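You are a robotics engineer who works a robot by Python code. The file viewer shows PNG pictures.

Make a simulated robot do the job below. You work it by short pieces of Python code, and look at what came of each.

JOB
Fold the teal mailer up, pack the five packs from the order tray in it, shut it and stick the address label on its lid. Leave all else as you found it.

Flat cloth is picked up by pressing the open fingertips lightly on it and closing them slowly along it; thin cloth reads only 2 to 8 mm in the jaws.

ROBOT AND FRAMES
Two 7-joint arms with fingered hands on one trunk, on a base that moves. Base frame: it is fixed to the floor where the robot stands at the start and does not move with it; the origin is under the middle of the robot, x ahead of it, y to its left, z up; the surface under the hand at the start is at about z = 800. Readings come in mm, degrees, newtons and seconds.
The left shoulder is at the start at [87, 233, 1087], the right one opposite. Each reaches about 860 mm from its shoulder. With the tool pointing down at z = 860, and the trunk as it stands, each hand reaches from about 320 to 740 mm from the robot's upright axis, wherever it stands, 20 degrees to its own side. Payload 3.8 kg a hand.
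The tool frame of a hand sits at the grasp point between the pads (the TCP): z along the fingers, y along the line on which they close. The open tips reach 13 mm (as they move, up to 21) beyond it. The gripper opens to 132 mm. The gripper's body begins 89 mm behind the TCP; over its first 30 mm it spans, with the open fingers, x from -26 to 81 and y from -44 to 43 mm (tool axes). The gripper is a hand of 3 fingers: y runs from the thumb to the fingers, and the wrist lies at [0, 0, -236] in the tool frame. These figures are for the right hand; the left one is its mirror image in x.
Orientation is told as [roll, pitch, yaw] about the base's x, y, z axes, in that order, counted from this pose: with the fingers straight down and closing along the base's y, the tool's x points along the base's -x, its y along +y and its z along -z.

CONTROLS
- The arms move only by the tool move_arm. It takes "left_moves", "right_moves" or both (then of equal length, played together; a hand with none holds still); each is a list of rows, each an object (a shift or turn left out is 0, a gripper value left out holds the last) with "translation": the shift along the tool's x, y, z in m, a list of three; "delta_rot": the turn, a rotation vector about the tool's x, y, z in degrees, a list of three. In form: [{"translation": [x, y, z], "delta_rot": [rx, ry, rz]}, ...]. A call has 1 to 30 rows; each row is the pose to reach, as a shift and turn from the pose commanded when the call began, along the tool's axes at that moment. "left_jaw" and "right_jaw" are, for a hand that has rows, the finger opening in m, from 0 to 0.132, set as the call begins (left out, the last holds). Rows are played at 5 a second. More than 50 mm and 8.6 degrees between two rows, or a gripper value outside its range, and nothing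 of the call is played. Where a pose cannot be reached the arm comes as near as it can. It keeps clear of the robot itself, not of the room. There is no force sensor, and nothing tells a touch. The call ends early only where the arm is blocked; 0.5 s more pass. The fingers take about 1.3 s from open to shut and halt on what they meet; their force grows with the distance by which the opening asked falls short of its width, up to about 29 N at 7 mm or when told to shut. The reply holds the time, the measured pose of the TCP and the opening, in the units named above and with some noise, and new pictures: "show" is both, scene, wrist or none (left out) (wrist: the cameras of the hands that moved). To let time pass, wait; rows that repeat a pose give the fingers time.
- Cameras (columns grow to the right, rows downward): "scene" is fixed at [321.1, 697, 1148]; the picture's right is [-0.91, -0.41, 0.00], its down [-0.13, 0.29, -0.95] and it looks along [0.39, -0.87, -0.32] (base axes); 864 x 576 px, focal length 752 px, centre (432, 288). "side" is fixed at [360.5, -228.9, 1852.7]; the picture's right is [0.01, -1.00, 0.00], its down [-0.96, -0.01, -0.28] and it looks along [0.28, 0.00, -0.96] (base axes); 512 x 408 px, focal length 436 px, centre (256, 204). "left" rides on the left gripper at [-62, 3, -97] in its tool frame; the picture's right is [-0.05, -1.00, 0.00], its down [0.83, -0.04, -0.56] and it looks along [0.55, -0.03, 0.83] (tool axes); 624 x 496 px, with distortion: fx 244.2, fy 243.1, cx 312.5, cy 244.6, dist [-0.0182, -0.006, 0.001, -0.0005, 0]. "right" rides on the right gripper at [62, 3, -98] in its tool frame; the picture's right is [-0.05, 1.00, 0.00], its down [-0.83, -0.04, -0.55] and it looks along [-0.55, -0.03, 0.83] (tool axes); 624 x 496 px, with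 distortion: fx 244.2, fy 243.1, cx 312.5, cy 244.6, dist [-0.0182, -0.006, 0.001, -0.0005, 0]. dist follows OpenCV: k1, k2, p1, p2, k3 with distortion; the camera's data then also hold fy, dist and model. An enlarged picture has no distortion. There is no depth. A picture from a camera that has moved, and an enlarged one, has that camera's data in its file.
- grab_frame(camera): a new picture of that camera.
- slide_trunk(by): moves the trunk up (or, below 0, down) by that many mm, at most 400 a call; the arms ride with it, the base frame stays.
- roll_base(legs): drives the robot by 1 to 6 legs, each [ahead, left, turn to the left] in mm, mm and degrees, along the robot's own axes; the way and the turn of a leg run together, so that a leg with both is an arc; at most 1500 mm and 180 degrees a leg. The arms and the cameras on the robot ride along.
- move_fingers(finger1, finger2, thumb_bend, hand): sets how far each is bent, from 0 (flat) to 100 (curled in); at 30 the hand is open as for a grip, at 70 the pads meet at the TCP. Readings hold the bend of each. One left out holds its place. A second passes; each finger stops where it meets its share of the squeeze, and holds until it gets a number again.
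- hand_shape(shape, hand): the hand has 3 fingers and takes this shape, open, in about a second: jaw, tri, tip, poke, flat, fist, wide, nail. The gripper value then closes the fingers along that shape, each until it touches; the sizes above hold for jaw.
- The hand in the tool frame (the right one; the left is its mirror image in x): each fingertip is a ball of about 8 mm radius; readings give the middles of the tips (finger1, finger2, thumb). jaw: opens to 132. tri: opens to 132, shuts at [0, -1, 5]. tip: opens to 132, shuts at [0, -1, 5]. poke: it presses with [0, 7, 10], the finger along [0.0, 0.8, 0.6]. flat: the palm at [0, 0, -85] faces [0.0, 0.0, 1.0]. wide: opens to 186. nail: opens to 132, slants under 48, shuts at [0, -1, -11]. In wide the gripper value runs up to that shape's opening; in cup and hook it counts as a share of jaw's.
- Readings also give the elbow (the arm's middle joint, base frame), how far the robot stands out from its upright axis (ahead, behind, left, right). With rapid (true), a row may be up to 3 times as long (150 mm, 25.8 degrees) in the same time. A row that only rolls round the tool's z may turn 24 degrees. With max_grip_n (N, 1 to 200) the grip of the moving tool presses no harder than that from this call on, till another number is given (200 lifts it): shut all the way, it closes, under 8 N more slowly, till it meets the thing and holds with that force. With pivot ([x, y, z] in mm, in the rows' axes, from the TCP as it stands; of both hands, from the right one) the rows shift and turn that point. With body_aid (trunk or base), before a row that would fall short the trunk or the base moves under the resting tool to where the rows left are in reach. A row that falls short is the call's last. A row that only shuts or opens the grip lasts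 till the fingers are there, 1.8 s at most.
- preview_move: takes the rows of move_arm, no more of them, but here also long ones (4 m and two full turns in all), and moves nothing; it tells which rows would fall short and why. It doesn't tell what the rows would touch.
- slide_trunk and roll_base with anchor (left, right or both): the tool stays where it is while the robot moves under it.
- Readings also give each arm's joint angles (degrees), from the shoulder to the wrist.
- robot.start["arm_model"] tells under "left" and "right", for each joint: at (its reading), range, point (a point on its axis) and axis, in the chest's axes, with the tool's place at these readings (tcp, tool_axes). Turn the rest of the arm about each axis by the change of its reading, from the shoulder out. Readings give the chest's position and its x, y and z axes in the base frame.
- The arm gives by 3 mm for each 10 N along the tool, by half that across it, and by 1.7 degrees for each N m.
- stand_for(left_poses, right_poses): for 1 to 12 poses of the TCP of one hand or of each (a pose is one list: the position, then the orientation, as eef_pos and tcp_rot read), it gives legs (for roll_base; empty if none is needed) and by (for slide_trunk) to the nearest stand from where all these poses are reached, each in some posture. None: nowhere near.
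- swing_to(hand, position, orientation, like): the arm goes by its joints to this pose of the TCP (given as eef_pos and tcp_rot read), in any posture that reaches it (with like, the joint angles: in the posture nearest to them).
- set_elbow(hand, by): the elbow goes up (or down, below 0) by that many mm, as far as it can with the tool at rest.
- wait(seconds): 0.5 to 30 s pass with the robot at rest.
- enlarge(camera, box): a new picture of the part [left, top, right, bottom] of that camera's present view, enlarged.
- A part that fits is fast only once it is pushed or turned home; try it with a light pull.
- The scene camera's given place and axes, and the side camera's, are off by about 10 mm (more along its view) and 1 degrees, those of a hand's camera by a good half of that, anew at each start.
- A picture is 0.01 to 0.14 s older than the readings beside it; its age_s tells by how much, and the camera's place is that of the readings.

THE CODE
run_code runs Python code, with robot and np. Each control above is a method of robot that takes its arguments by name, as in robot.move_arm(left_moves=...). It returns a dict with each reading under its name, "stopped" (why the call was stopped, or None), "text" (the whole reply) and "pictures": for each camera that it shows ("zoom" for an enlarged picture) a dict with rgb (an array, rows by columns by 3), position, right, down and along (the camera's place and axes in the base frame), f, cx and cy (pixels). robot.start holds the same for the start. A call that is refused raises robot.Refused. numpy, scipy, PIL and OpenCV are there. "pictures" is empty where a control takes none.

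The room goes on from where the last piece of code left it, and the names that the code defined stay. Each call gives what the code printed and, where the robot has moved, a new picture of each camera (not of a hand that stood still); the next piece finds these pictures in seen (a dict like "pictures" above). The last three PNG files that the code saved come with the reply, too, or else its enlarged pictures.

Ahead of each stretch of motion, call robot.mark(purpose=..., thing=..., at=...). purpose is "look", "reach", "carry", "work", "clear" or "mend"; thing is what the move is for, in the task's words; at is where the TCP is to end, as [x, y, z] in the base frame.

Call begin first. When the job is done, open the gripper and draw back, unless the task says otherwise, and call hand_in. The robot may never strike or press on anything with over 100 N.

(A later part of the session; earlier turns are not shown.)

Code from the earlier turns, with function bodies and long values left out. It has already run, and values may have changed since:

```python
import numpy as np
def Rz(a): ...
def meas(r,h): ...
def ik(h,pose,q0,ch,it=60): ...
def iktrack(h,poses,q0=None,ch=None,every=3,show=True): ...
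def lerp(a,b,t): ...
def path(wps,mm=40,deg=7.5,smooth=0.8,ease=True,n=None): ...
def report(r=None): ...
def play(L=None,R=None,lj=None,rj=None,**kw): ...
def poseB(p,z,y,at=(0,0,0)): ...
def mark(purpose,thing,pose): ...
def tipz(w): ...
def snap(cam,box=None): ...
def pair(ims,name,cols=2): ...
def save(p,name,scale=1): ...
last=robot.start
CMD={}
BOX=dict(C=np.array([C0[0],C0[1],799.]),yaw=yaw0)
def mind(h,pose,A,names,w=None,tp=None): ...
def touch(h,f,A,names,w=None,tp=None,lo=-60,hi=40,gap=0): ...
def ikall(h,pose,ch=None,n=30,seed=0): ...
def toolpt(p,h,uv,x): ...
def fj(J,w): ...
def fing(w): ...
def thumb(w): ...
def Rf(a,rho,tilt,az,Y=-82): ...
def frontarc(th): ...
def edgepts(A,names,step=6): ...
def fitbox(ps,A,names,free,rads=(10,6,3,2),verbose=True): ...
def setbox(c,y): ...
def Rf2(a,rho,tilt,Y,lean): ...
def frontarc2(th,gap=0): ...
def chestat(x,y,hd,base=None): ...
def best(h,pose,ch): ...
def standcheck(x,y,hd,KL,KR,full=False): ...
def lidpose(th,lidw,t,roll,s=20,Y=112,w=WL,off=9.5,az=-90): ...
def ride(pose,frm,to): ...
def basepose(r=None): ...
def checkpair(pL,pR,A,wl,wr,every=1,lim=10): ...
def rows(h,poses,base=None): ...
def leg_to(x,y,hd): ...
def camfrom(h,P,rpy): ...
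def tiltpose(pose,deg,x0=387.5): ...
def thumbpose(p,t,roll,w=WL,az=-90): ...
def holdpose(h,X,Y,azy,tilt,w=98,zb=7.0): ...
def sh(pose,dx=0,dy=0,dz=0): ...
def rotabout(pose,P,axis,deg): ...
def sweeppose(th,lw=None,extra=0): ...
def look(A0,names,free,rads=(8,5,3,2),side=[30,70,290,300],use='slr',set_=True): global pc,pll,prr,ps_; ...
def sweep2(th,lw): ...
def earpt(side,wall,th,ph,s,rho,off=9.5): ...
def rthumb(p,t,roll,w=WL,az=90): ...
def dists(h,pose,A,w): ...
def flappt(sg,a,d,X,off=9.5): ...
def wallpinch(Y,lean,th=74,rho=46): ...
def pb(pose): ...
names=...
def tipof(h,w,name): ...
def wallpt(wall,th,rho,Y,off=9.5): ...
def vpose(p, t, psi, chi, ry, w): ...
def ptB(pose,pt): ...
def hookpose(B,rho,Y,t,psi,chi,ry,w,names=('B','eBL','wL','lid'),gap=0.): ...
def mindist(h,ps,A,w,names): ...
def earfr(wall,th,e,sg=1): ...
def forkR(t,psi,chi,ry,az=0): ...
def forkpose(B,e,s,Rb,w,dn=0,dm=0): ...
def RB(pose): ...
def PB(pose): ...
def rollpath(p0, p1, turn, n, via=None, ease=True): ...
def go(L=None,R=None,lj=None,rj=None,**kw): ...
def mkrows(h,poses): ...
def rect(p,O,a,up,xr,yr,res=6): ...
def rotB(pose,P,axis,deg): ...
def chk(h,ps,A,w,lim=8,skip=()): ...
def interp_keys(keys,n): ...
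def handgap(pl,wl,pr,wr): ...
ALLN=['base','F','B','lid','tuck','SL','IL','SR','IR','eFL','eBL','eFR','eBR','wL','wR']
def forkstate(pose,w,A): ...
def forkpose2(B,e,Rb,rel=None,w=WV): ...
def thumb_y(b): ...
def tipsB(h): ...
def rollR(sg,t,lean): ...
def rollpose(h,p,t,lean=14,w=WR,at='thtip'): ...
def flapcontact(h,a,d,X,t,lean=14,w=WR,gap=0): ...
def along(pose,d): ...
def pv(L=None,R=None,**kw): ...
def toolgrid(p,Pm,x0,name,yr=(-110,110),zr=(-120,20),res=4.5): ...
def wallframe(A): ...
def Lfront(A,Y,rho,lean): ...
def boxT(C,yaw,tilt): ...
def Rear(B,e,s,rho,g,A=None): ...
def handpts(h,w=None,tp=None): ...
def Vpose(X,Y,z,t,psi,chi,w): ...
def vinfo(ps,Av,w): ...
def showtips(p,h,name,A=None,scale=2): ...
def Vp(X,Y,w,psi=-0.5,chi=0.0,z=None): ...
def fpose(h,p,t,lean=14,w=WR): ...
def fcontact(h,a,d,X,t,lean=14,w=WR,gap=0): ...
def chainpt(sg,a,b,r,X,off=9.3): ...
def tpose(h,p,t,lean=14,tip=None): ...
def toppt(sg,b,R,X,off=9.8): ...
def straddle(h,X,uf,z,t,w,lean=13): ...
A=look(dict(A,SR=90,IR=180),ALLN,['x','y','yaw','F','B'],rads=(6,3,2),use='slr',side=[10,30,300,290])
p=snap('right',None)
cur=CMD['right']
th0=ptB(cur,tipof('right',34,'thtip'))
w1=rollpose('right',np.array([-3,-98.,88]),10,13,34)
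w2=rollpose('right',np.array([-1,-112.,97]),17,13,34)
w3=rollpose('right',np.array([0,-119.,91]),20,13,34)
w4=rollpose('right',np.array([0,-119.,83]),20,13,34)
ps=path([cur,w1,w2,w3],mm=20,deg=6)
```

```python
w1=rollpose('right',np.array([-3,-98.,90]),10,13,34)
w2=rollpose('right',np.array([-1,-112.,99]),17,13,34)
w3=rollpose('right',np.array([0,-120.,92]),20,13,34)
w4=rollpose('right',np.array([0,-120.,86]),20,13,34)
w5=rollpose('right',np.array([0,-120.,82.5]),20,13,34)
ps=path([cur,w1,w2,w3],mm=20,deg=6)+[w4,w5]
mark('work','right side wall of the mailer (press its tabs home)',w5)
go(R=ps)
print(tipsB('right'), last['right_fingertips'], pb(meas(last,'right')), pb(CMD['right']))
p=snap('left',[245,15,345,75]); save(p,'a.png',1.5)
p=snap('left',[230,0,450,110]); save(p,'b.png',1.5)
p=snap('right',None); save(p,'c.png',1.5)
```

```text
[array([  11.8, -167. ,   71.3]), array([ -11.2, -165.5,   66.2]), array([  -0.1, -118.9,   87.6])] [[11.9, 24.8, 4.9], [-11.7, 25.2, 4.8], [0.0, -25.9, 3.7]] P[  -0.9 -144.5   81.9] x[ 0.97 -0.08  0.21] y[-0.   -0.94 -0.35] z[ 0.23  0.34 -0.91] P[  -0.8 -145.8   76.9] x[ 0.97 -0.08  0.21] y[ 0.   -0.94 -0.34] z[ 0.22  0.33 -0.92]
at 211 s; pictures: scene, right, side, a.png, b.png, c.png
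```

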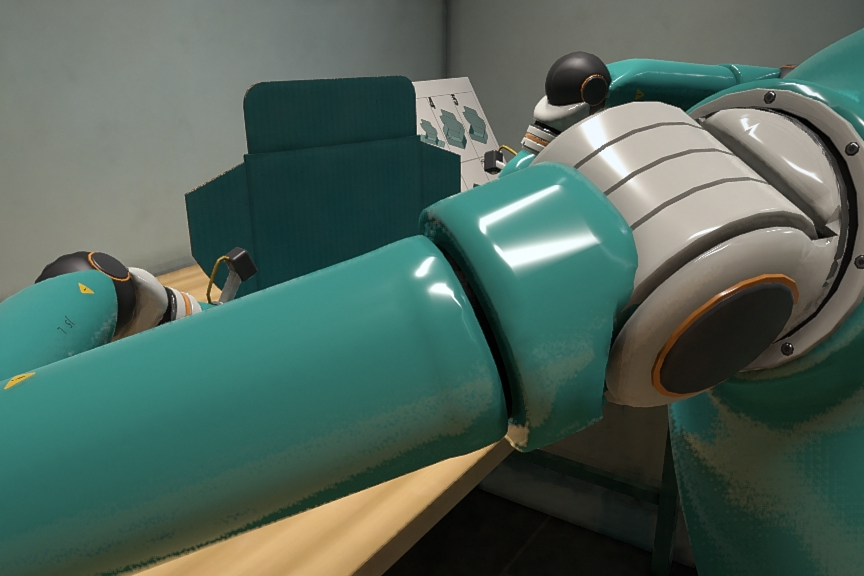

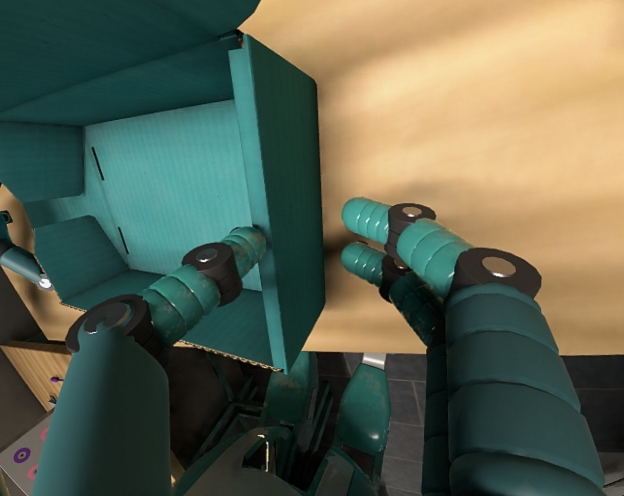

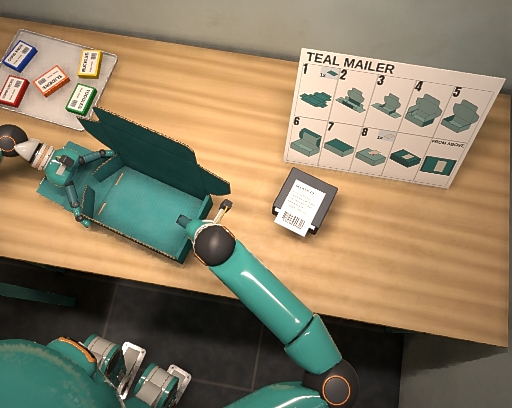

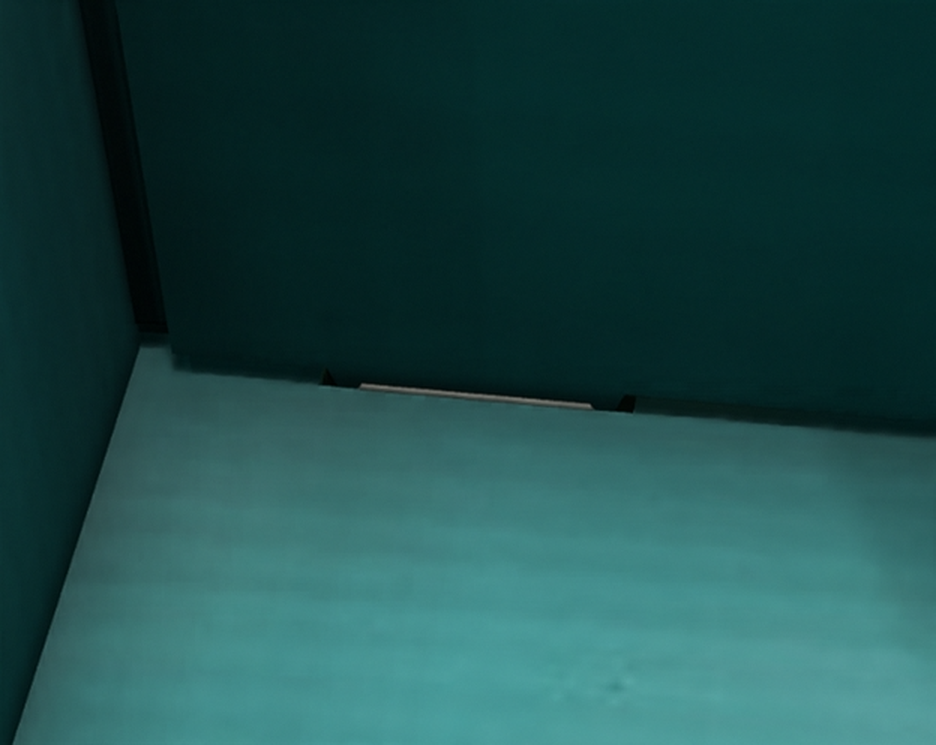

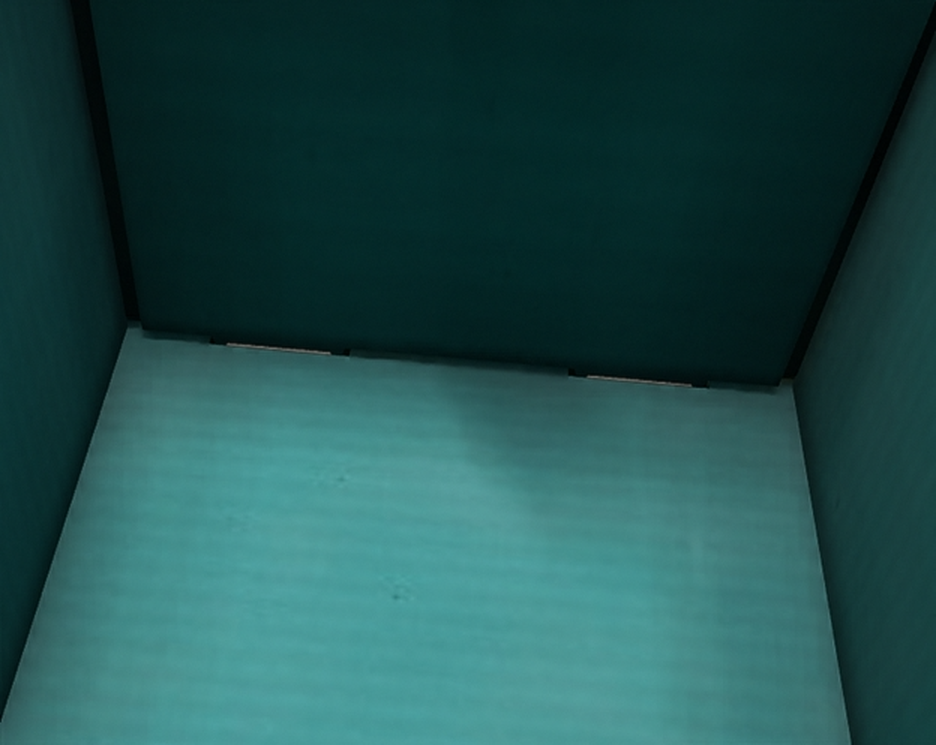

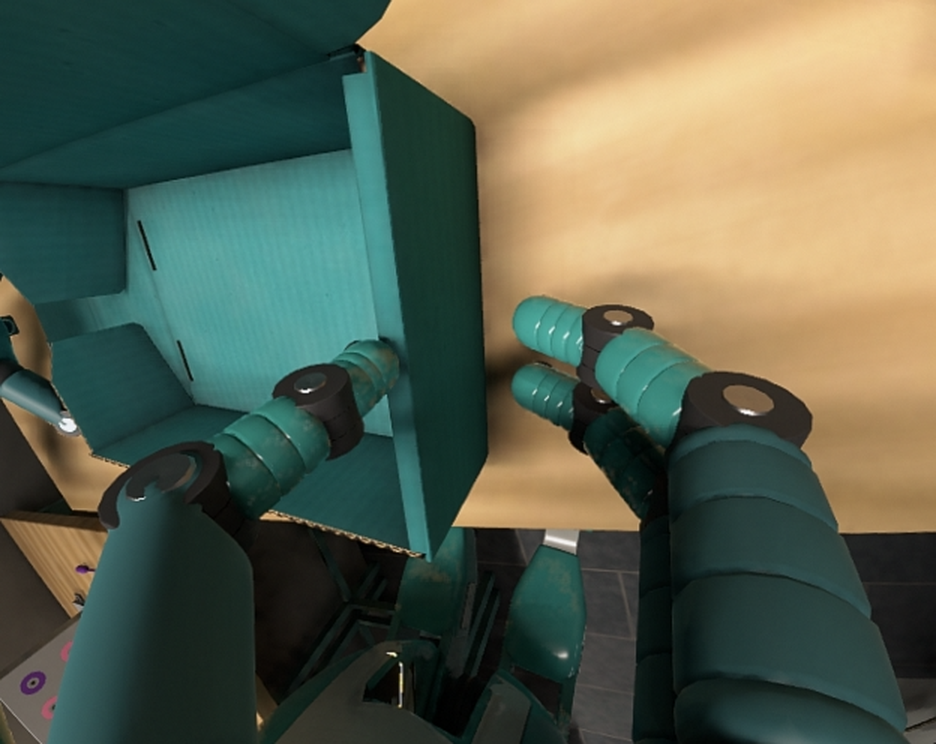

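```python
import inspect
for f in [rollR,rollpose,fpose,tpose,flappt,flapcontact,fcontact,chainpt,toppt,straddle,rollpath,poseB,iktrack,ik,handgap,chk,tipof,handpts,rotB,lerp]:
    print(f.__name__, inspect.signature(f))
for w in [0,16,46,80,100,120,132]:
    print(w, np.round(tipof('right',w,'f1tip'),1), np.round(tipof('right',w,'thtip'),1))
hp=handpts('right',80); print(type(hp), len(hp)); 
try:
    for e in hp: print(e)
except Exception as ex: print(ex)
```

```text
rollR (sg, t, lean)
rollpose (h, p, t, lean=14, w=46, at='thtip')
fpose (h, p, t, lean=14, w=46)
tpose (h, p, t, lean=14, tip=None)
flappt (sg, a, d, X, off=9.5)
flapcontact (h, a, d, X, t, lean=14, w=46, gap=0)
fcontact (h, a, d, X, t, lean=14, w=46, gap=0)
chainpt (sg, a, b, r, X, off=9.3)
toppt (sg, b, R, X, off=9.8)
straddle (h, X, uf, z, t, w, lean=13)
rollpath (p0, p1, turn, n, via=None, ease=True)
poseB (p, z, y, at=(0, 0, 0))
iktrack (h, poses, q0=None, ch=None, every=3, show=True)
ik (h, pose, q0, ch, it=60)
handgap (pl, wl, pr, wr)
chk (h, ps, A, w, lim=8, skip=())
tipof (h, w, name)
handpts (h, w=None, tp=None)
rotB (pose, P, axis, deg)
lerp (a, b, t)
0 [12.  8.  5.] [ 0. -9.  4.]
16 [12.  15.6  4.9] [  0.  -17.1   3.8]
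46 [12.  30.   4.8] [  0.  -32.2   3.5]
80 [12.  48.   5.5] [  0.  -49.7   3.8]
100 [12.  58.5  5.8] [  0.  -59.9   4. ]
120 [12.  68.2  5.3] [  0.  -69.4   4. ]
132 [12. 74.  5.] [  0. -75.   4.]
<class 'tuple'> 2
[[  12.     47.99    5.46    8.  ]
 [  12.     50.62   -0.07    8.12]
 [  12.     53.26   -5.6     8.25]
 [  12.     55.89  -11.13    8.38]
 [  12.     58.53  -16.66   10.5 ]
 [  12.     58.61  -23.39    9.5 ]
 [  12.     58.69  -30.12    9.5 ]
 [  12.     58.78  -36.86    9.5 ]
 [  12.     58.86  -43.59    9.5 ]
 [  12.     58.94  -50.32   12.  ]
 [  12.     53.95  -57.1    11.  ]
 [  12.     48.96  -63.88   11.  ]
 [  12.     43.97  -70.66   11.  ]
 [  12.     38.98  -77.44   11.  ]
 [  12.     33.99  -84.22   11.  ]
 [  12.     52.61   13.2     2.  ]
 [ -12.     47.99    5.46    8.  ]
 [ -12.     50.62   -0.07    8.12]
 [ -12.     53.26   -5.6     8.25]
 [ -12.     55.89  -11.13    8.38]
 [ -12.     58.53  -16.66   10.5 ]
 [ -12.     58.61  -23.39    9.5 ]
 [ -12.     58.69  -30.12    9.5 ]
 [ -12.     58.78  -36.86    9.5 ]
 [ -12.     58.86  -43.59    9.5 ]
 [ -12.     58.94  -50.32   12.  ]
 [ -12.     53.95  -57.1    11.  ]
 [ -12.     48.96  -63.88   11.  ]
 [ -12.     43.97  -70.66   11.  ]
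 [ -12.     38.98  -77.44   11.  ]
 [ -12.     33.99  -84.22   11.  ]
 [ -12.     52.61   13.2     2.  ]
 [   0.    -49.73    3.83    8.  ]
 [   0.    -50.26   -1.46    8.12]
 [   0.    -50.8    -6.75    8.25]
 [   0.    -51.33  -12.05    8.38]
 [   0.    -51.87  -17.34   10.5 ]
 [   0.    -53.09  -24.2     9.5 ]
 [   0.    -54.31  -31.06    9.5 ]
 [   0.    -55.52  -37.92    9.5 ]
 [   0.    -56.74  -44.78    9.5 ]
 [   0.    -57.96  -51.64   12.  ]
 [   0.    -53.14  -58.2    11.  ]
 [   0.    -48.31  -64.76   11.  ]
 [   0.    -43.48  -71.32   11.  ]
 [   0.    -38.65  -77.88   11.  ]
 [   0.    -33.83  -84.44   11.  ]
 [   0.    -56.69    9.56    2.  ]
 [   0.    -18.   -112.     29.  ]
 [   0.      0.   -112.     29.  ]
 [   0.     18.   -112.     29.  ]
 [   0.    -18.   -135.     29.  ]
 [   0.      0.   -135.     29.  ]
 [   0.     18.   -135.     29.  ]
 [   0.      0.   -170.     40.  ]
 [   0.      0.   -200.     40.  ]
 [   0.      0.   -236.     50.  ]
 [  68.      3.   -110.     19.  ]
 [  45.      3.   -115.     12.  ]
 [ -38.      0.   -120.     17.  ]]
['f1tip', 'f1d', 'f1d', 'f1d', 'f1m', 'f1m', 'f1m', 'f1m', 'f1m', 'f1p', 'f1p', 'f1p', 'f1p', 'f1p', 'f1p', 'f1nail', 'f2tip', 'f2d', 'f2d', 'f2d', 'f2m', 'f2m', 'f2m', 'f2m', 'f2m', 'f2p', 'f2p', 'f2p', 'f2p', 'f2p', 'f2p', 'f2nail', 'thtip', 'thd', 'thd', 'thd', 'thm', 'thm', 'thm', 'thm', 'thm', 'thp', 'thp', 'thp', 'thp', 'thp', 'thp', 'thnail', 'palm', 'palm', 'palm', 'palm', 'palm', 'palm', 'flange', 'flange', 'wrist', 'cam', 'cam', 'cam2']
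at 211 s; pictures: none, as the robot has not moved
```

```python
def Rhold(Yth,zth,w,tilt=15,lean=3,X=0,yaw=0):
    t=np.radians(tilt); l=np.radians(lean)
    z=np.array([np.sin(l),np.sin(t)*np.cos(l),-np.cos(t)*np.cos(l)])
    y=np.array([0,np.cos(t),np.sin(t)])
    z=Rz(yaw)@z; y=Rz(yaw)@y
    return poseB(np.array([X,Yth,zth]),z,y,at=tipof('right',w,'thtip'))
A1=dict(A); A1.update(eBL=90,eFL=90)
for w in [70,80]:
  for tilt in [12,15,18]:
    p0=Rhold(0,12.5,w,tilt); f=ptB(p0,tipof('right',w,'f1tip'))
    Yth=131.5-f[1]
    p1=Rhold(Yth,12.5,w,tilt)
    print(w,tilt,round(Yth,1),np.round(ptB(p1,tipof('right',w,'f1tip')),1),[ (a,chk('right',[p1],dict(A1,SL=a),w,lim=12)) for a in (50,)])
p1=Rhold(40,12.5,80,15)
print(ikall('right',p1,verbose=True) if True else '')
```

```text
70 12 45.7 [-11.9 131.5  28.5] [(50, {'base': (0.2, 0), 'eFL': (-1.0, 0), 'eBL': (-1.3, 0), 'SL': (0.8, 0), 'table': (3.2, 0)})]
70 15 46.6 [-11.9 131.5  33. ] [(50, {'base': (-0.1, 0), 'eFL': (-1.0, 0), 'eBL': (-1.3, 0), 'SL': (3.6, 0), 'table': (2.9, 0)})]
70 18 47.8 [-11.9 131.5  37.4] [(50, {'base': (-0.3, 0), 'eFL': (-1.0, 0), 'eBL': (-1.4, 0), 'SL': (6.4, 0), 'table': (2.7, 0)})]
80 12 35.4 [-11.9 131.5  30.6] [(50, {'base': (0.5, 0), 'eFL': (-1.0, 0), 'eBL': (-1.3, 0), 'SL': (2.1, 0), 'table': (3.5, 0)})]
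80 15 36.5 [-11.9 131.5  35.6] [(50, {'base': (0.2, 0), 'eFL': (-1.0, 0), 'eBL': (-1.3, 0), 'SL': (5.2, 0), 'table': (3.2, 0)})]
80 18 37.9 [-11.9 131.5  40.6] [(50, {'base': (-0.1, 0), 'eFL': (-1.0, 0), 'eBL': (-1.4, 0), 'SL': (8.4, 0), 'table': (2.9, 0)})]
Traceback (most recent call last):
  File "code139", line 16, in <module>
    print(ikall('right',p1,verbose=True) if True else '')
          ~~~~~^^^^^^^^^^^^^^^^^^^^^^^^^
TypeError: ikall() got an unexpected keyword argument 'verbose'
at 211 s; pictures: none, as the robot has not moved
```

```python
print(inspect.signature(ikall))
p1=Rhold(37.9,12.5,80,18)
cur=CMD['right']
up=sh(cur,0,5,35)
pre=Rhold(40,95,120,18)
ps,ang=rollpath(up,pre,+1,12); print(ang)
ps2,ang2=rollpath(up,pre,-1,12); print(ang2)
for s in (ps,ps2):
    print(pv(R=[up]+s+[p1]))
    try: iktrack('right',[up]+s+[p1])
    except Exception as e: print(e)
```

```text
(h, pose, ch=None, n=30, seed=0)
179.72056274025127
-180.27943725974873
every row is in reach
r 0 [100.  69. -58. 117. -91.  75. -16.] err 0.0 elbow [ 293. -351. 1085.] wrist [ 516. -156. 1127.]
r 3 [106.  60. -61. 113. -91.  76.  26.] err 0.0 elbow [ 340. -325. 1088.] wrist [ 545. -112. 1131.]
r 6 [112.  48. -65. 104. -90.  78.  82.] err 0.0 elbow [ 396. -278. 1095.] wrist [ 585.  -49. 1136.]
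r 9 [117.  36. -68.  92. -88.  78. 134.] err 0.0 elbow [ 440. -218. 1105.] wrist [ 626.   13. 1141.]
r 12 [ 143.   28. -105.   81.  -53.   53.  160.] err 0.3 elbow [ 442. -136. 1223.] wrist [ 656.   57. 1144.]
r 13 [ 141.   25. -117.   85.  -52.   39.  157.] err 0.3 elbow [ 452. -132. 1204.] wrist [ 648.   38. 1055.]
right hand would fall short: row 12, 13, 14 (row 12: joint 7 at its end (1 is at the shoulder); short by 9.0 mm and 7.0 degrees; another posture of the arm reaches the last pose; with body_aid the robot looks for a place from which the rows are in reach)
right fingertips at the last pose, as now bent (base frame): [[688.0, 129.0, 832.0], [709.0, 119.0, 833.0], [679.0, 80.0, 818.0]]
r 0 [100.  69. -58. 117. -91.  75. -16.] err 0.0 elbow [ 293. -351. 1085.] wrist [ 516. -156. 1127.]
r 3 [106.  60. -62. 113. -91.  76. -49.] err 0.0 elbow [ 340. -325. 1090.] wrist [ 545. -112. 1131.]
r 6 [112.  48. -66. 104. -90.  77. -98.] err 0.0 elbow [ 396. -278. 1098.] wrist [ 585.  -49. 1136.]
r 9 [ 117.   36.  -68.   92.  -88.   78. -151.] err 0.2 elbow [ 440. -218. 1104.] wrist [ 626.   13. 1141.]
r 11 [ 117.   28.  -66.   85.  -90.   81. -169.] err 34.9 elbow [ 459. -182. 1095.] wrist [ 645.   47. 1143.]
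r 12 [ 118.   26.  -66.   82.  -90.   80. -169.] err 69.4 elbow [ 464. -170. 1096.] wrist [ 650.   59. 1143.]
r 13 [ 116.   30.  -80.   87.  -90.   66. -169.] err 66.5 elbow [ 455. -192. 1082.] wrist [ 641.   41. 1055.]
at 211 s; pictures: scene, side
```

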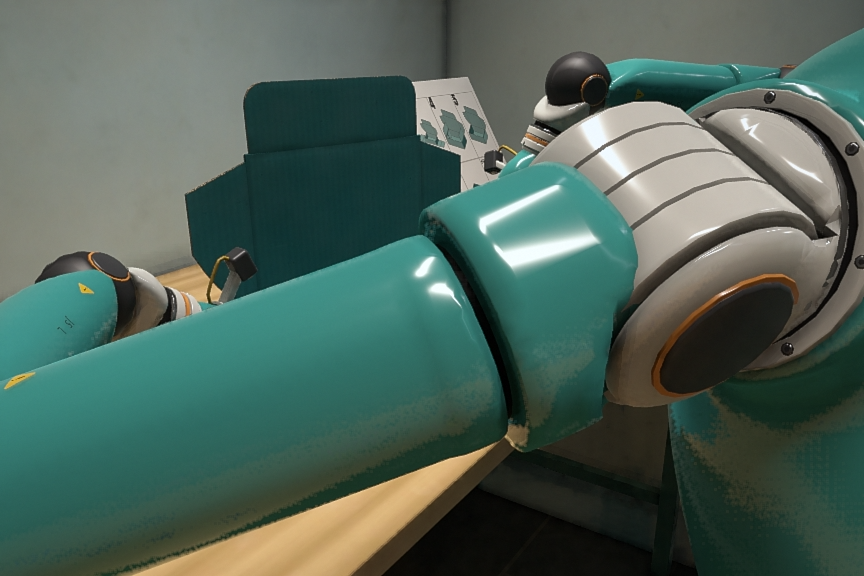

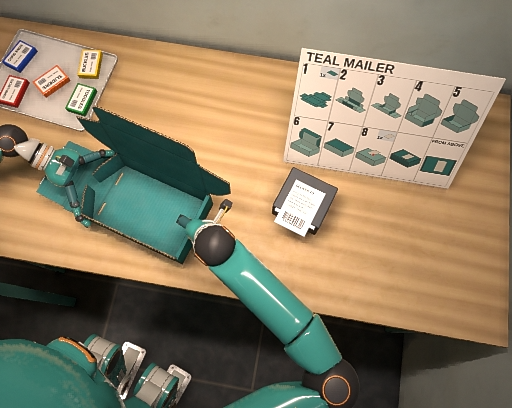

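```python
curR=CMD['right']; curL=CMD['left']
# left
Lb=along(curL,-80)
Lpre=fpose('left',np.array([0,305.,24]),36,10,46)
Lp1=path([curL,Lb],n=5) 
for turn in (+1,-1):
    s,ang=rollpath(Lb,Lpre,turn,11); print(turn,ang)
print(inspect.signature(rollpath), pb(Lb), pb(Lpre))
pre=Rhold(45,88,120,18,yaw=4)
up=sh(curR,-3,4,30)
s,ang=rollpath(up,pre,+1,14); print(ang)
for q in s: print(pb(q))
```

```text
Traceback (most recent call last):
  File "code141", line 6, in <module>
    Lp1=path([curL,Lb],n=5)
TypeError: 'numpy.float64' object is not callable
at 211 s; pictures: none, as the robot has not moved
```

```python
import dis, types
g=globals()
bad=[]
for k,f in list(g.items()):
    if isinstance(f,types.FunctionType) and f.__globals__ is g:
        def names(c):
            s=set()
            for i in dis.get_instructions(c):
                if i.opname=='LOAD_GLOBAL': s.add(i.argval)
            for cc in c.co_consts:
                if isinstance(cc,types.CodeType): s|=names(cc)
            return s
        ns=names(f.__code__)
        for n in ('ang','up','pre','cur','s','ps','w1','w2','w3','w4','w5','p0','p1','hp','f','A1','Lb','th0','ang2','e','q','p','w','tilt','g','k','n'):
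            if n in ns: bad.append((k,n))
print(bad)
ins=list(dis.get_instructions(path))
for j,i in enumerate(ins):
    if i.argval=='ang': print([(x.opname,x.argval) for x in ins[j-12:j+26]])
```

```text
[('path', 'ang'), ('report', 'ang'), ('play', 'ang')]
[('BINARY_SUBSCR', None), ('LOAD_CONST', 0), ('BINARY_SUBSCR', None), ('LOAD_FAST_LOAD_FAST', ('wps', 'i')), ('BINARY_SUBSCR', None), ('LOAD_CONST', 0), ('BINARY_SUBSCR', None), ('BINARY_OP', 10), ('CALL', 1), ('LOAD_FAST_LOAD_FAST', ('mms', 'i')), ('BINARY_SUBSCR', None), ('BINARY_OP', 11), ('LOAD_GLOBAL', 'ang'), ('LOAD_FAST_LOAD_FAST', ('wps', 'i')), ('BINARY_SUBSCR', None), ('LOAD_CONST', 1), ('BINARY_SUBSCR', None), ('LOAD_FAST_LOAD_FAST', ('wps', 'i')), ('LOAD_CONST', 1), ('BINARY_OP', 0), ('BINARY_SUBSCR', None), ('LOAD_CONST', 1), ('BINARY_SUBSCR', None), ('CALL', 2), ('LOAD_FAST_LOAD_FAST', ('dgs', 'i')), ('BINARY_SUBSCR', None), ('BINARY_OP', 11), ('LOAD_CONST', 0.001), ('CALL', 3), ('LIST_APPEND', 2), ('JUMP_BACKWARD', 152), ('END_FOR', None), ('POP_TOP', None), ('STORE_FAST', 'T'), ('STORE_FAST', 'i'), ('LOAD_GLOBAL', 'np'), ('LOAD_ATTR', 'r_'), ('LOAD_CONST', 0)]
at 211 s; pictures: none, as the robot has not moved
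```

```python
def ang(Ra,Rb):
    c=(np.trace(np.asarray(Ra).T@np.asarray(Rb))-1)/2
    return float(np.degrees(np.arccos(np.clip(c,-1,1))))
for fn in (play,report):
    ins=list(dis.get_instructions(fn))
    for j,i in enumerate(ins):
        if i.argval=='ang': print(fn.__name__,[(x.argval) for x in ins[j-3:j+20]])
FUNCS={k:v for k,v in globals().items() if isinstance(v,types.FunctionType)}
print(sorted(FUNCS))
curR=CMD['right']; curL=CMD['left']
Lb=along(curL,-80)
Lpre=fpose('left',np.array([0,305.,24]),36,10,46)
for turn in (+1,-1):
    s_,an_=rollpath(Lb,Lpre,turn,11); print(turn,an_)
print(pb(Lb), pb(Lpre))
Rpre=Rhold(45,88,120,18,yaw=4)
Rup=sh(curR,-3,4,30)
s_,an_=rollpath(Rup,Rpre,+1,14); print(an_)
for q in s_: print(pb(q))
```

```text
play [49.5, '<', 564, 'ang', 'p', 1, None, 'pr', 1, None, 2, 'abs', 'p', 1, None, None, None, 2, 2, 2, None, 'pr', 1]
play [None, 10, 1, 'ang', 'p', 1, None, 'pr', 1, None, 2, 4, 0, 1, 'p', 'pr', 342, None, None, 274, None, None, 'int']
report [1, 1, '%.1f deg', 'ang', 'R', 'CMD', 'h', None, 1, None, 2, 6, 'w', ('r', 'h'), '_grip_width', 0, None, 'q', 'np', 'round', ('r', 'h'), '_joint angles', 0]
['Lfront', 'PB', 'R2rpy', 'RB', 'Rear', 'Rf', 'Rf2', 'Rhold', 'Rx', 'Ry', 'Rz', 'Vp', 'Vpose', 'addtip', 'along', 'ang', 'basepose', 'best', 'boxT', 'boxdist', 'camR', 'camfrom', 'chainpt', 'checkpair', 'chest', 'chestat', 'chk', 'clear', 'dirB', 'dists', 'drawbox', 'earfr', 'earpt', 'edgepts', 'fcontact', 'fing', 'fitbox', 'fix', 'fj', 'fk', 'flapcontact', 'flappt', 'fn', 'forkR', 'forkpose', 'forkpose2', 'forkstate', 'fpose', 'frame', 'frontarc', 'frontarc2', 'gaussian_filter1d', 'go', 'handgap', 'handpts', 'handpts0', 'hit', 'hitplane', 'holdpose', 'hookpose', 'ik', 'ikall', 'iktrack', 'interp_keys', 'least_squares', 'leg_to', 'lerp',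 'lidpose', 'look', 'mark', 'meas', 'mind', 'mindist', 'mkrows', 'mosaic', 'names', 'normuv', 'ortho', 'orthoB', 'overlay', 'pair', 'panels', 'path', 'pb', 'pix2n', 'play', 'polydist', 'poseB', 'preview', 'proj', 'ptB', 'pv', 'ray', 'rect', 'report', 'ride', 'rollR', 'rollpath', 'rollpose', 'rotB', 'rotabout', 'rows', 'rpy2R', 'rthumb', 'rv', 'save', 'setbox', 'sh', 'showtips', 'snap', 'solveBA', 'standcheck', 'straddle', 'sweep2', 'sweeppose', 'sync', 't2', 'thumb', 'thumb_y', 'thumbpose', 'tiles', 'tiltpose', 'tipof', 'tips', 'tipsB', 'tipz', 'toB', 'toW', 'toolgrid', 'toolpt', 'toppt', 'touch', 'tpose', 'tri', 'unit', 'upd', 'vinfo', 'vpose', 'wallframe', 'wallpinch', 'wallpt', 'zoom']
1 -86.92221420588308
-1 -86.92221420588308
P[  0.5 180.2  77.6] x[-0.01  0.53 -0.85] y[1.   0.05 0.02] z[ 0.05 -0.85 -0.53] P[ -0.8 283.5  45.5] x[-0.98 -0.1  -0.14] y[-0.    0.81 -0.59] z[ 0.17 -0.58 -0.8 ]
175.95654263328743
P[  -3.9 -130.3  107.2] x[ 0.97 -0.21  0.15] y[-0.14 -0.92 -0.37] z[ 0.22  0.33 -0.92]
P[  -3.9 -115.8  107.5] x[ 0.93 -0.36  0.08] y[-0.31 -0.87 -0.38] z[ 0.21  0.33 -0.92]
P[ -4.  -98.8 108. ] x[ 0.85 -0.53 -0.01] y[-0.49 -0.78 -0.38] z[ 0.19  0.33 -0.92]
P[ -4.  -79.9 108.4] x[ 0.71 -0.69 -0.11] y[-0.68 -0.64 -0.36] z[ 0.18  0.33 -0.93]
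P[ -4.1 -59.4 109. ] x[ 0.53 -0.83 -0.2 ] y[-0.83 -0.46 -0.31] z[ 0.16  0.33 -0.93]
P[ -4.2 -38.  109.5] x[ 0.29 -0.92 -0.27] y[-0.95 -0.23 -0.23] z[ 0.15  0.33 -0.93]
P[ -4.3 -16.1 110.1] x[ 0.03 -0.95 -0.32] y[-0.99  0.01 -0.13] z[ 0.13  0.32 -0.94]
P[ -4.3   5.8 110.6] x[-0.23 -0.91 -0.34] y[-0.97  0.26 -0.03] z[ 0.11  0.32 -0.94]
P[ -4.4  27.2 111.1] x[-0.48 -0.82 -0.33] y[-0.87  0.48  0.07] z[ 0.09  0.32 -0.94]
P[ -4.5  47.6 111.7] x[-0.68 -0.68 -0.28] y[-0.73  0.66  0.16] z[ 0.08  0.32 -0.94]
P[ -4.6  66.6 112.1] x[-0.83 -0.51 -0.23] y[-0.56  0.8   0.23] z[ 0.06  0.32 -0.95]
P[ -4.6  83.5 112.6] x[-0.93 -0.34 -0.16] y[-0.37  0.89  0.27] z[ 0.05  0.31 -0.95]
P[ -4.7  98.  112.9] x[-0.98 -0.18 -0.1 ] y[-0.21  0.93  0.3 ] z[ 0.04  0.31 -0.95]
P[ -4.7 109.6 113.2] x[-1.   -0.05 -0.05] y[-0.07  0.95  0.31] z[ 0.03  0.31 -0.95]
at 211 s; pictures: none, as the robot has not moved
```

```python
Rup=sh(curR,-3,4,26)
s_,an_=rollpath(Rup,Rpre,+1,15)
n=len(s_)
s_=[sh(q,-22*np.sin(np.pi*(i+1)/n),0,10*np.sin(np.pi*(i+1)/n)) for i,q in enumerate(s_)]
R1=[sh(curR,0,0,7),lerp(sh(curR,0,0,7),Rup,0.75)]+s_[:3]
R2=s_[3:]
L1=[curL]+path([curL,Lb],n=4)
l_,an_=rollpath(Lb,Lpre,+1,12)
l_=[sh(q,-10*np.sin(np.pi*(i+1)/12),0,22*np.sin(np.pi*(i+1)/12)) for i,q in enumerate(l_)]
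L2=l_
print(len(R1),len(L1),len(R2),len(L2))
print(pv(L=L1+L2,R=R1+R2))
iktrack('left',L1+L2)
print(chk('right',R1,A,34,12),chk('right',R2,A,120,20))
print(chk('left',L1[1:],A,186,8))
for w in (186,120,46): print(w,chk('left',L2[:3] if w==186 else L2,A,w,15))
print([round(handgap(a,46,b,120)[0] if isinstance(handgap(a,46,b,120),tuple) else handgap(a,46,b,120)) for a,b in zip(L2,R2)])
```

```text
5 5 12 12
every row is in reach
l 0 [  51.   69.  -24.  102.  -61.   60. -154.] err 0.3 elbow [601. 556. 949.] wrist [774. 312. 959.]
l 3 [  44.   64.   -4.  100.  -64.   76. -152.] err 0.2 elbow [582. 564. 924.] wrist [793. 365. 995.]
l 6 [  42.   69.   -2.  101.  -63.   77. -141.] err 0.1 elbow [578. 582. 944.] wrist [ 792.  385. 1018.]
l 9 [  40.   81.   -6.  103.  -57.   70. -120.] err 0.0 elbow [ 573.  611. 1005.] wrist [ 785.  402. 1038.]
l 12 [ 39.  90. -12. 103. -54.  64. -97.] err 0.0 elbow [ 566.  623. 1052.] wrist [ 782.  416. 1045.]
l 15 [ 40.  94. -18. 102. -56.  61. -78.] err 0.0 elbow [ 565.  624. 1070.] wrist [ 784.  424. 1038.]
l 16 [ 41.  94. -19. 102. -57.  60. -73.] err 0.0 elbow [ 566.  623. 1071.] wrist [ 786.  425. 1033.]
{'SR': (4.5, 0), 'IR': (3.2, 0), 'eFR': (11.4, 3)} {'F': (2.8, 1), 'eFR': (-1.0, 0), 'SR': (-2.6, 0), 'IR': (-2.0, 0)}
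{'F': (7.4, 0), 'eFL': (7.4, 0)}
186 {}
120 {'IL': (4.3, 6), 'table': (-11.1, 11)}
46 {'IL': (7.5, 9), 'table': (11.7, 11)}
[203, 205, 210, 207, 179, 153, 130, 111, 97, 85, 75, 71]
at 211 s; pictures: scene, side
```

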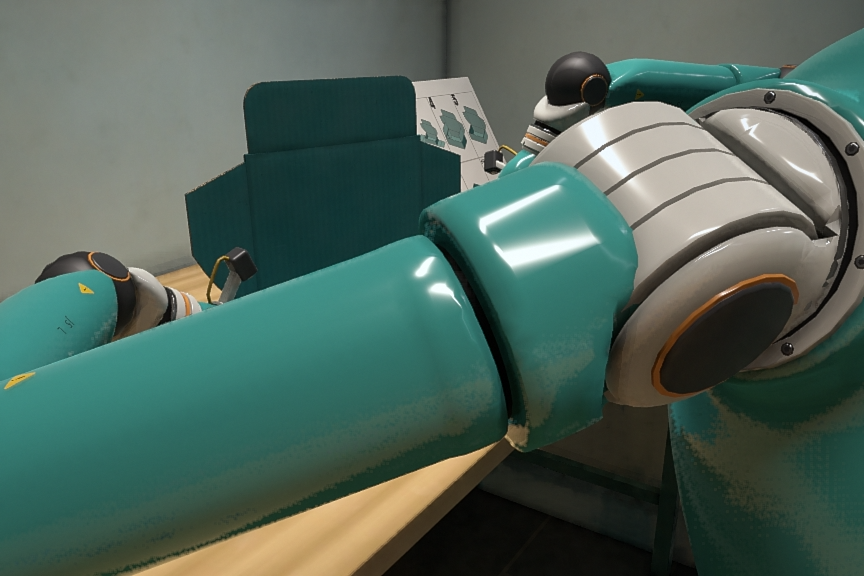

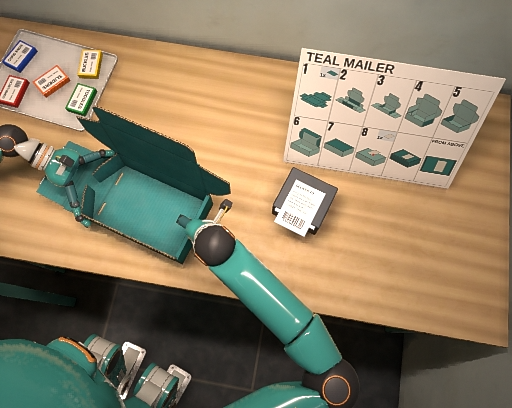

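```python
Rup=sh(curR,-3,4,42)
s_,an_=rollpath(Rup,Rpre,+1,15)
n=len(s_)
s_=[sh(q,-18*np.sin(np.pi*(i+1)/n),0,22*np.sin(np.pi*(i+1)/n)) for i,q in enumerate(s_)]
R1=[sh(curR,0,0,10),lerp(sh(curR,0,0,10),Rup,0.65)]+s_[:3]
R2=s_[3:]
l_,an_=rollpath(Lb,Lpre,+1,12)
L2=[sh(q,-10*np.sin(np.pi*(i+1)/12),10*np.sin(np.pi*(i+1)/12),30*np.sin(np.pi*(i+1)/12)) for i,q in enumerate(l_)]
c1=chk('right',R2,A,120,20); c2=chk('left',L2,A,46,20); print(c1,c2)
assert all(v[0]>8 for v in c1.values()) and all(v[0]>8 for v in c2.values())
mark('clear','mailer (let go of the left corners and the right wall)',L1[-1])
go(L=L1,R=R1,lj=186)
mark('reach','left ears and left side flap of the mailer',R2[-1])
go(L=L2,R=R2,lj=46,rj=120)
print(last['left_fingertips'],last['left_shape'],last['left_grip_width'],last['left_joint angles'],last['right_joint angles'])
```

```text
{'eFR': (19.6, 0), 'SR': (16.9, 0), 'IR': (17.7, 0)} {'IL': (13.8, 10), 'table': (11.7, 11)}
Traceback (most recent call last):
  File "code145", line 13, in <module>
    go(L=L1,R=R1,lj=186)
    ~~^^^^^^^^^^^^^^^^^^
  File "code78", line 16, in go
    r=robot.move_arm(**a,**kw); upd(r)
Refused: row 4 steps farther than a row can; nothing moved
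at 211 s; pictures: scene, side
```

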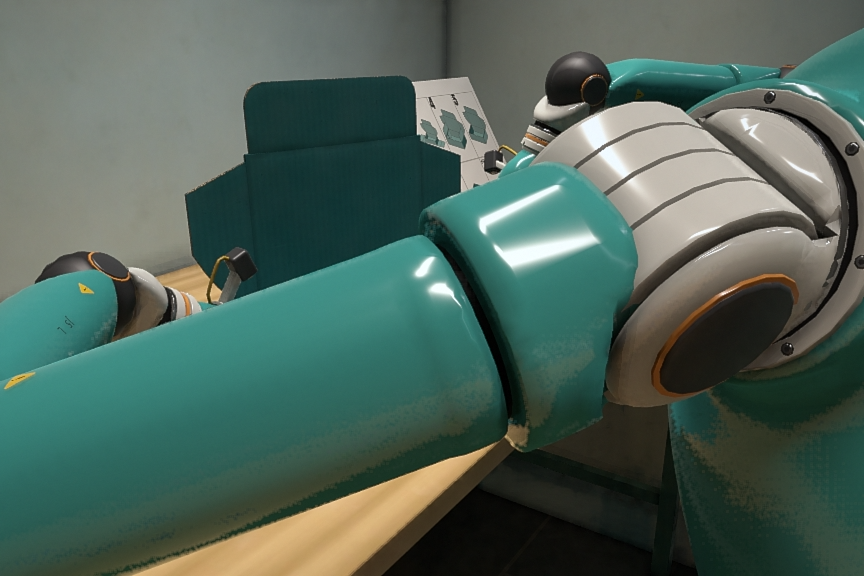

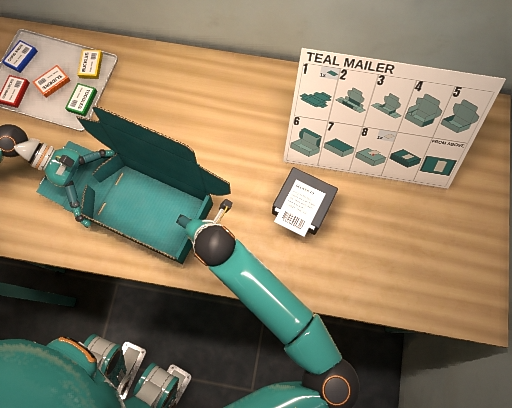

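```python
mark('clear','mailer (let go of the left corners and the right wall)',L1[-1])
go(L=L1,R=R1,lj=186,rapid=True)
mark('reach','left ears and left side flap of the mailer',R2[-1])
go(L=L2,R=R2,lj=46,rj=120,rapid=True)
print(last['left_fingertips'],last['left_shape'],last['left_grip_width'],last['left_joint angles'],last['right_joint angles'])
```

```text
[[-11.8, 28.3, 4.8], [11.7, 29.2, 5.3], [0.2, -32.3, 4.5]] wide 45.0 [51.2, 97.8, -35.0, 101.7, -51.7, 56.0, -77.4] [114.7, 23.4, -63.5, 79.7, -91.3, 82.2, 165.4]
at 215 s; pictures: scene, right, left, side
```

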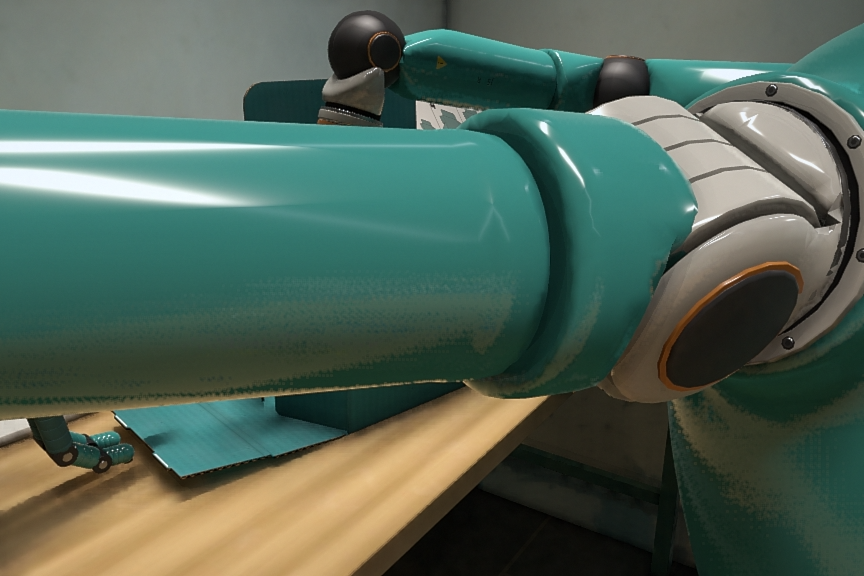

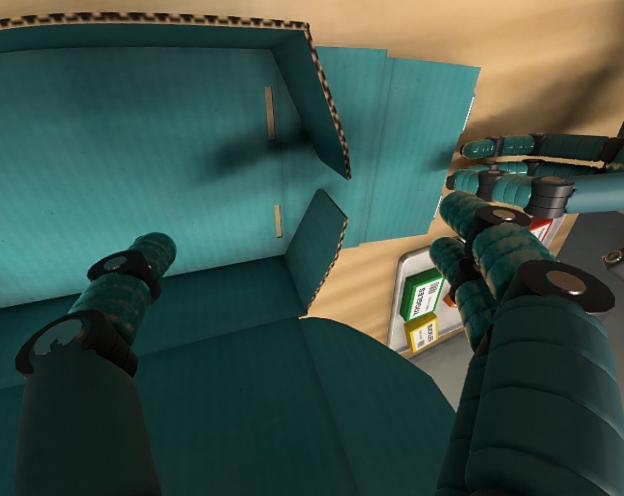

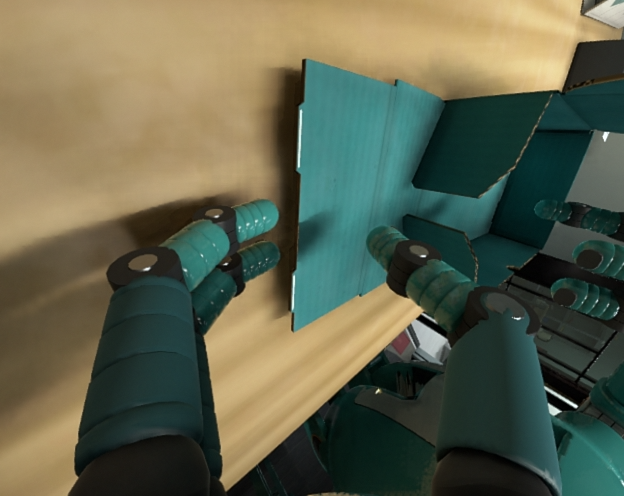

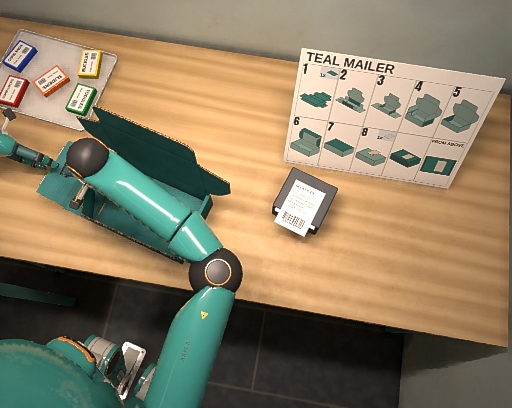

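```python
print(ALLN)
A=look(A,ALLN,['x','y','yaw','F','B','lid','eBL','eFL','SL'],(8,5,3,2),use='slr',side=[10,30,300,290])
print(A,BOX)
```

```text
['base', 'F', 'B', 'lid', 'tuck', 'SL', 'IL', 'SR', 'IR', 'eFL', 'eBL', 'eFR', 'eBR', 'wL', 'wR']
fit [653.6  24.2 799. ] -24.32 {'F': 90.6, 'B': 88.6, 'lid': -0.5, 'eBL': 66.2, 'eFL': 65.4, 'eBR': 90.7, 'eFR': 89.0, 'SR': 90.0, 'IR': 180.0, 'SL': 7.4, 'IL': 0.0} inl 580 of 699
{'F': np.float64(90.6225099246371), 'B': np.float64(88.57823528903144), 'lid': np.float64(-0.5043160439251295), 'eBL': np.float64(66.23718191248862), 'eFL': np.float64(65.44244381628307), 'eBR': np.float64(90.74625487427305), 'eFR': np.float64(89.01256809421574), 'SR': 90, 'IR': 180, 'SL': np.float64(7.445214401252738), 'IL': 0} {'C': array([653.58,  24.24, 799.  ]), 'yaw': -24.323283870945023}
at 215 s; pictures: a.png, b.png
```

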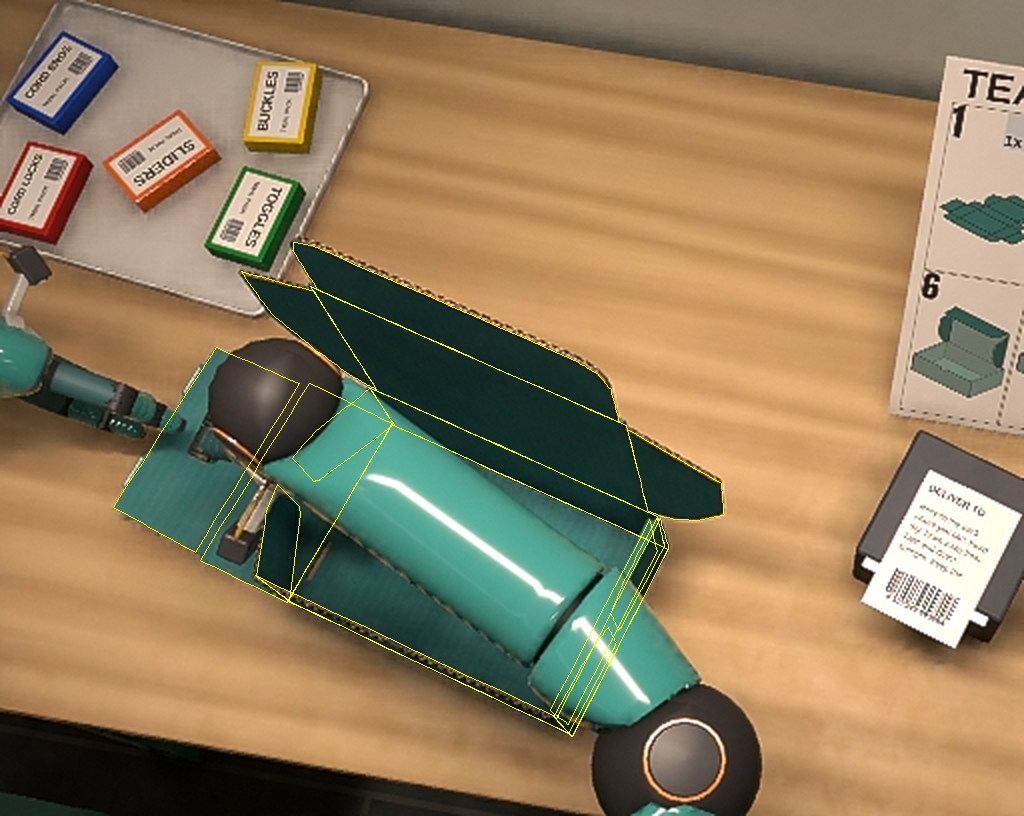

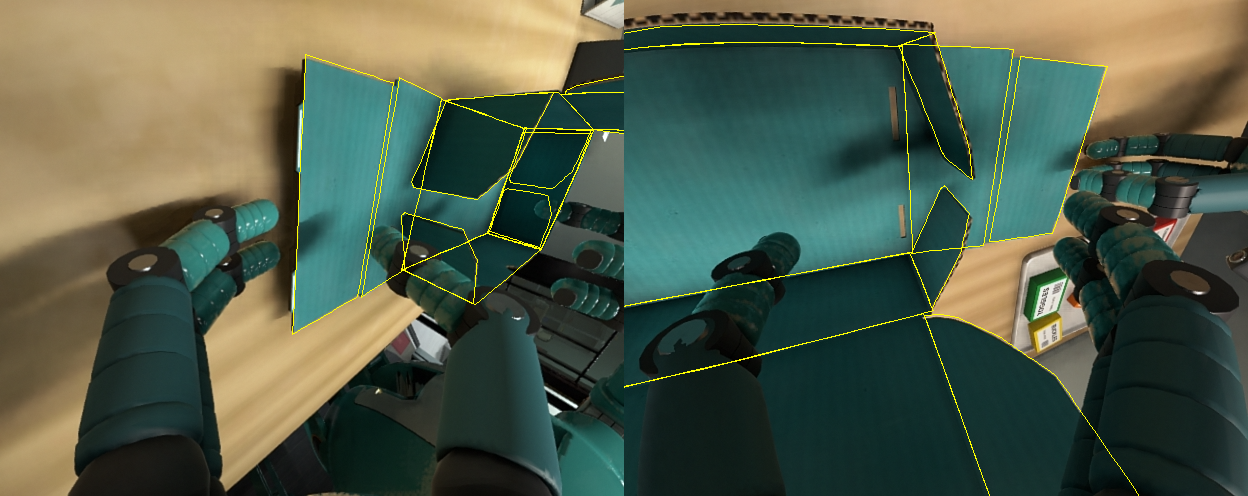

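```python
p=snap('scene',[20,380,220,513]); save(p,'a.png',1)
A1=dict(A); A1.update(eBL=90,eFL=90)
# right: land with jaw 120, thumb on floor
Rl=Rhold(42,13,120,16,yaw=4)
print('land',np.round([ptB(Rl,tipof('right',120,n)) for n in ('f1tip','f2tip','thtip')],1), chk('right',path([CMD['right'],Rl],n=8),A,120,12))
Re=Rhold(38,11.0,80,17,yaw=4)
print('end',np.round([ptB(Re,tipof('right',80,n)) for n in ('f1tip','f2tip','thtip')],1), chk('right',[Re],dict(A1,SL=50),80,12))
print(pv(R=path([CMD['right'],Rl],n=5)+[Re]))
for a,t in ((7.4,36),(7.4,42),(15,38),(30,38),(48,36),(70,36),(88,36)):
    q=fcontact('left',a,148,0,t,6,46)
    print(a,t,np.round(ptB(q,tipof('left',46,'f1tip')),1),np.round(ptB(q,tipof('left',46,'f2tip')),1),chk('left',[q],dict(A1,SL=a),46,10),handgap(q,46,Re,80))
```

```text
land [[-21.1 173.6  49.1]
 [  2.8 174.9  50.3]
 [ -0.   42.   13. ]] {'base': (2.0, 7), 'eFL': (8.4, 7), 'table': (5.0, 7), 'eBL': (11.2, 7)}
end [[-18.4 131.   37.4]
 [  5.5 132.4  38.6]
 [ -0.   38.   11. ]] {'base': (-1.5, 0), 'eFL': (-1.5, 0), 'eBL': (-0.1, 0), 'SL': (6.5, 0), 'table': (1.5, 0)}
every row is in reach
Traceback (most recent call last):
  File "code148", line 12, in <module>
    print(a,t,np.round(ptB(q,tipof('left',46,'f1tip')),1),np.round(ptB(q,tipof('left',46,'f2tip')),1),chk('left',[q],dict(A1,SL=a),46,10),handgap(q,46,Re,80))
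                       ~~~^^^^^^^^^^^^^^^^^^^^^^^^^^^^
  File "code71", line 24, in ptB
    def ptB(pose,pt): return toB(pose[0]+pose[1]@np.array(pt))
                                         ~~~~~~~^~~~~~~~~~~~~
ValueError: matmul: Input operand 0 does not have enough dimensions (has 0, gufunc core with signature (n?,k),(k,m?)->(n?,m?) requires 1)
at 215 s; pictures: scene, side, a.png
```

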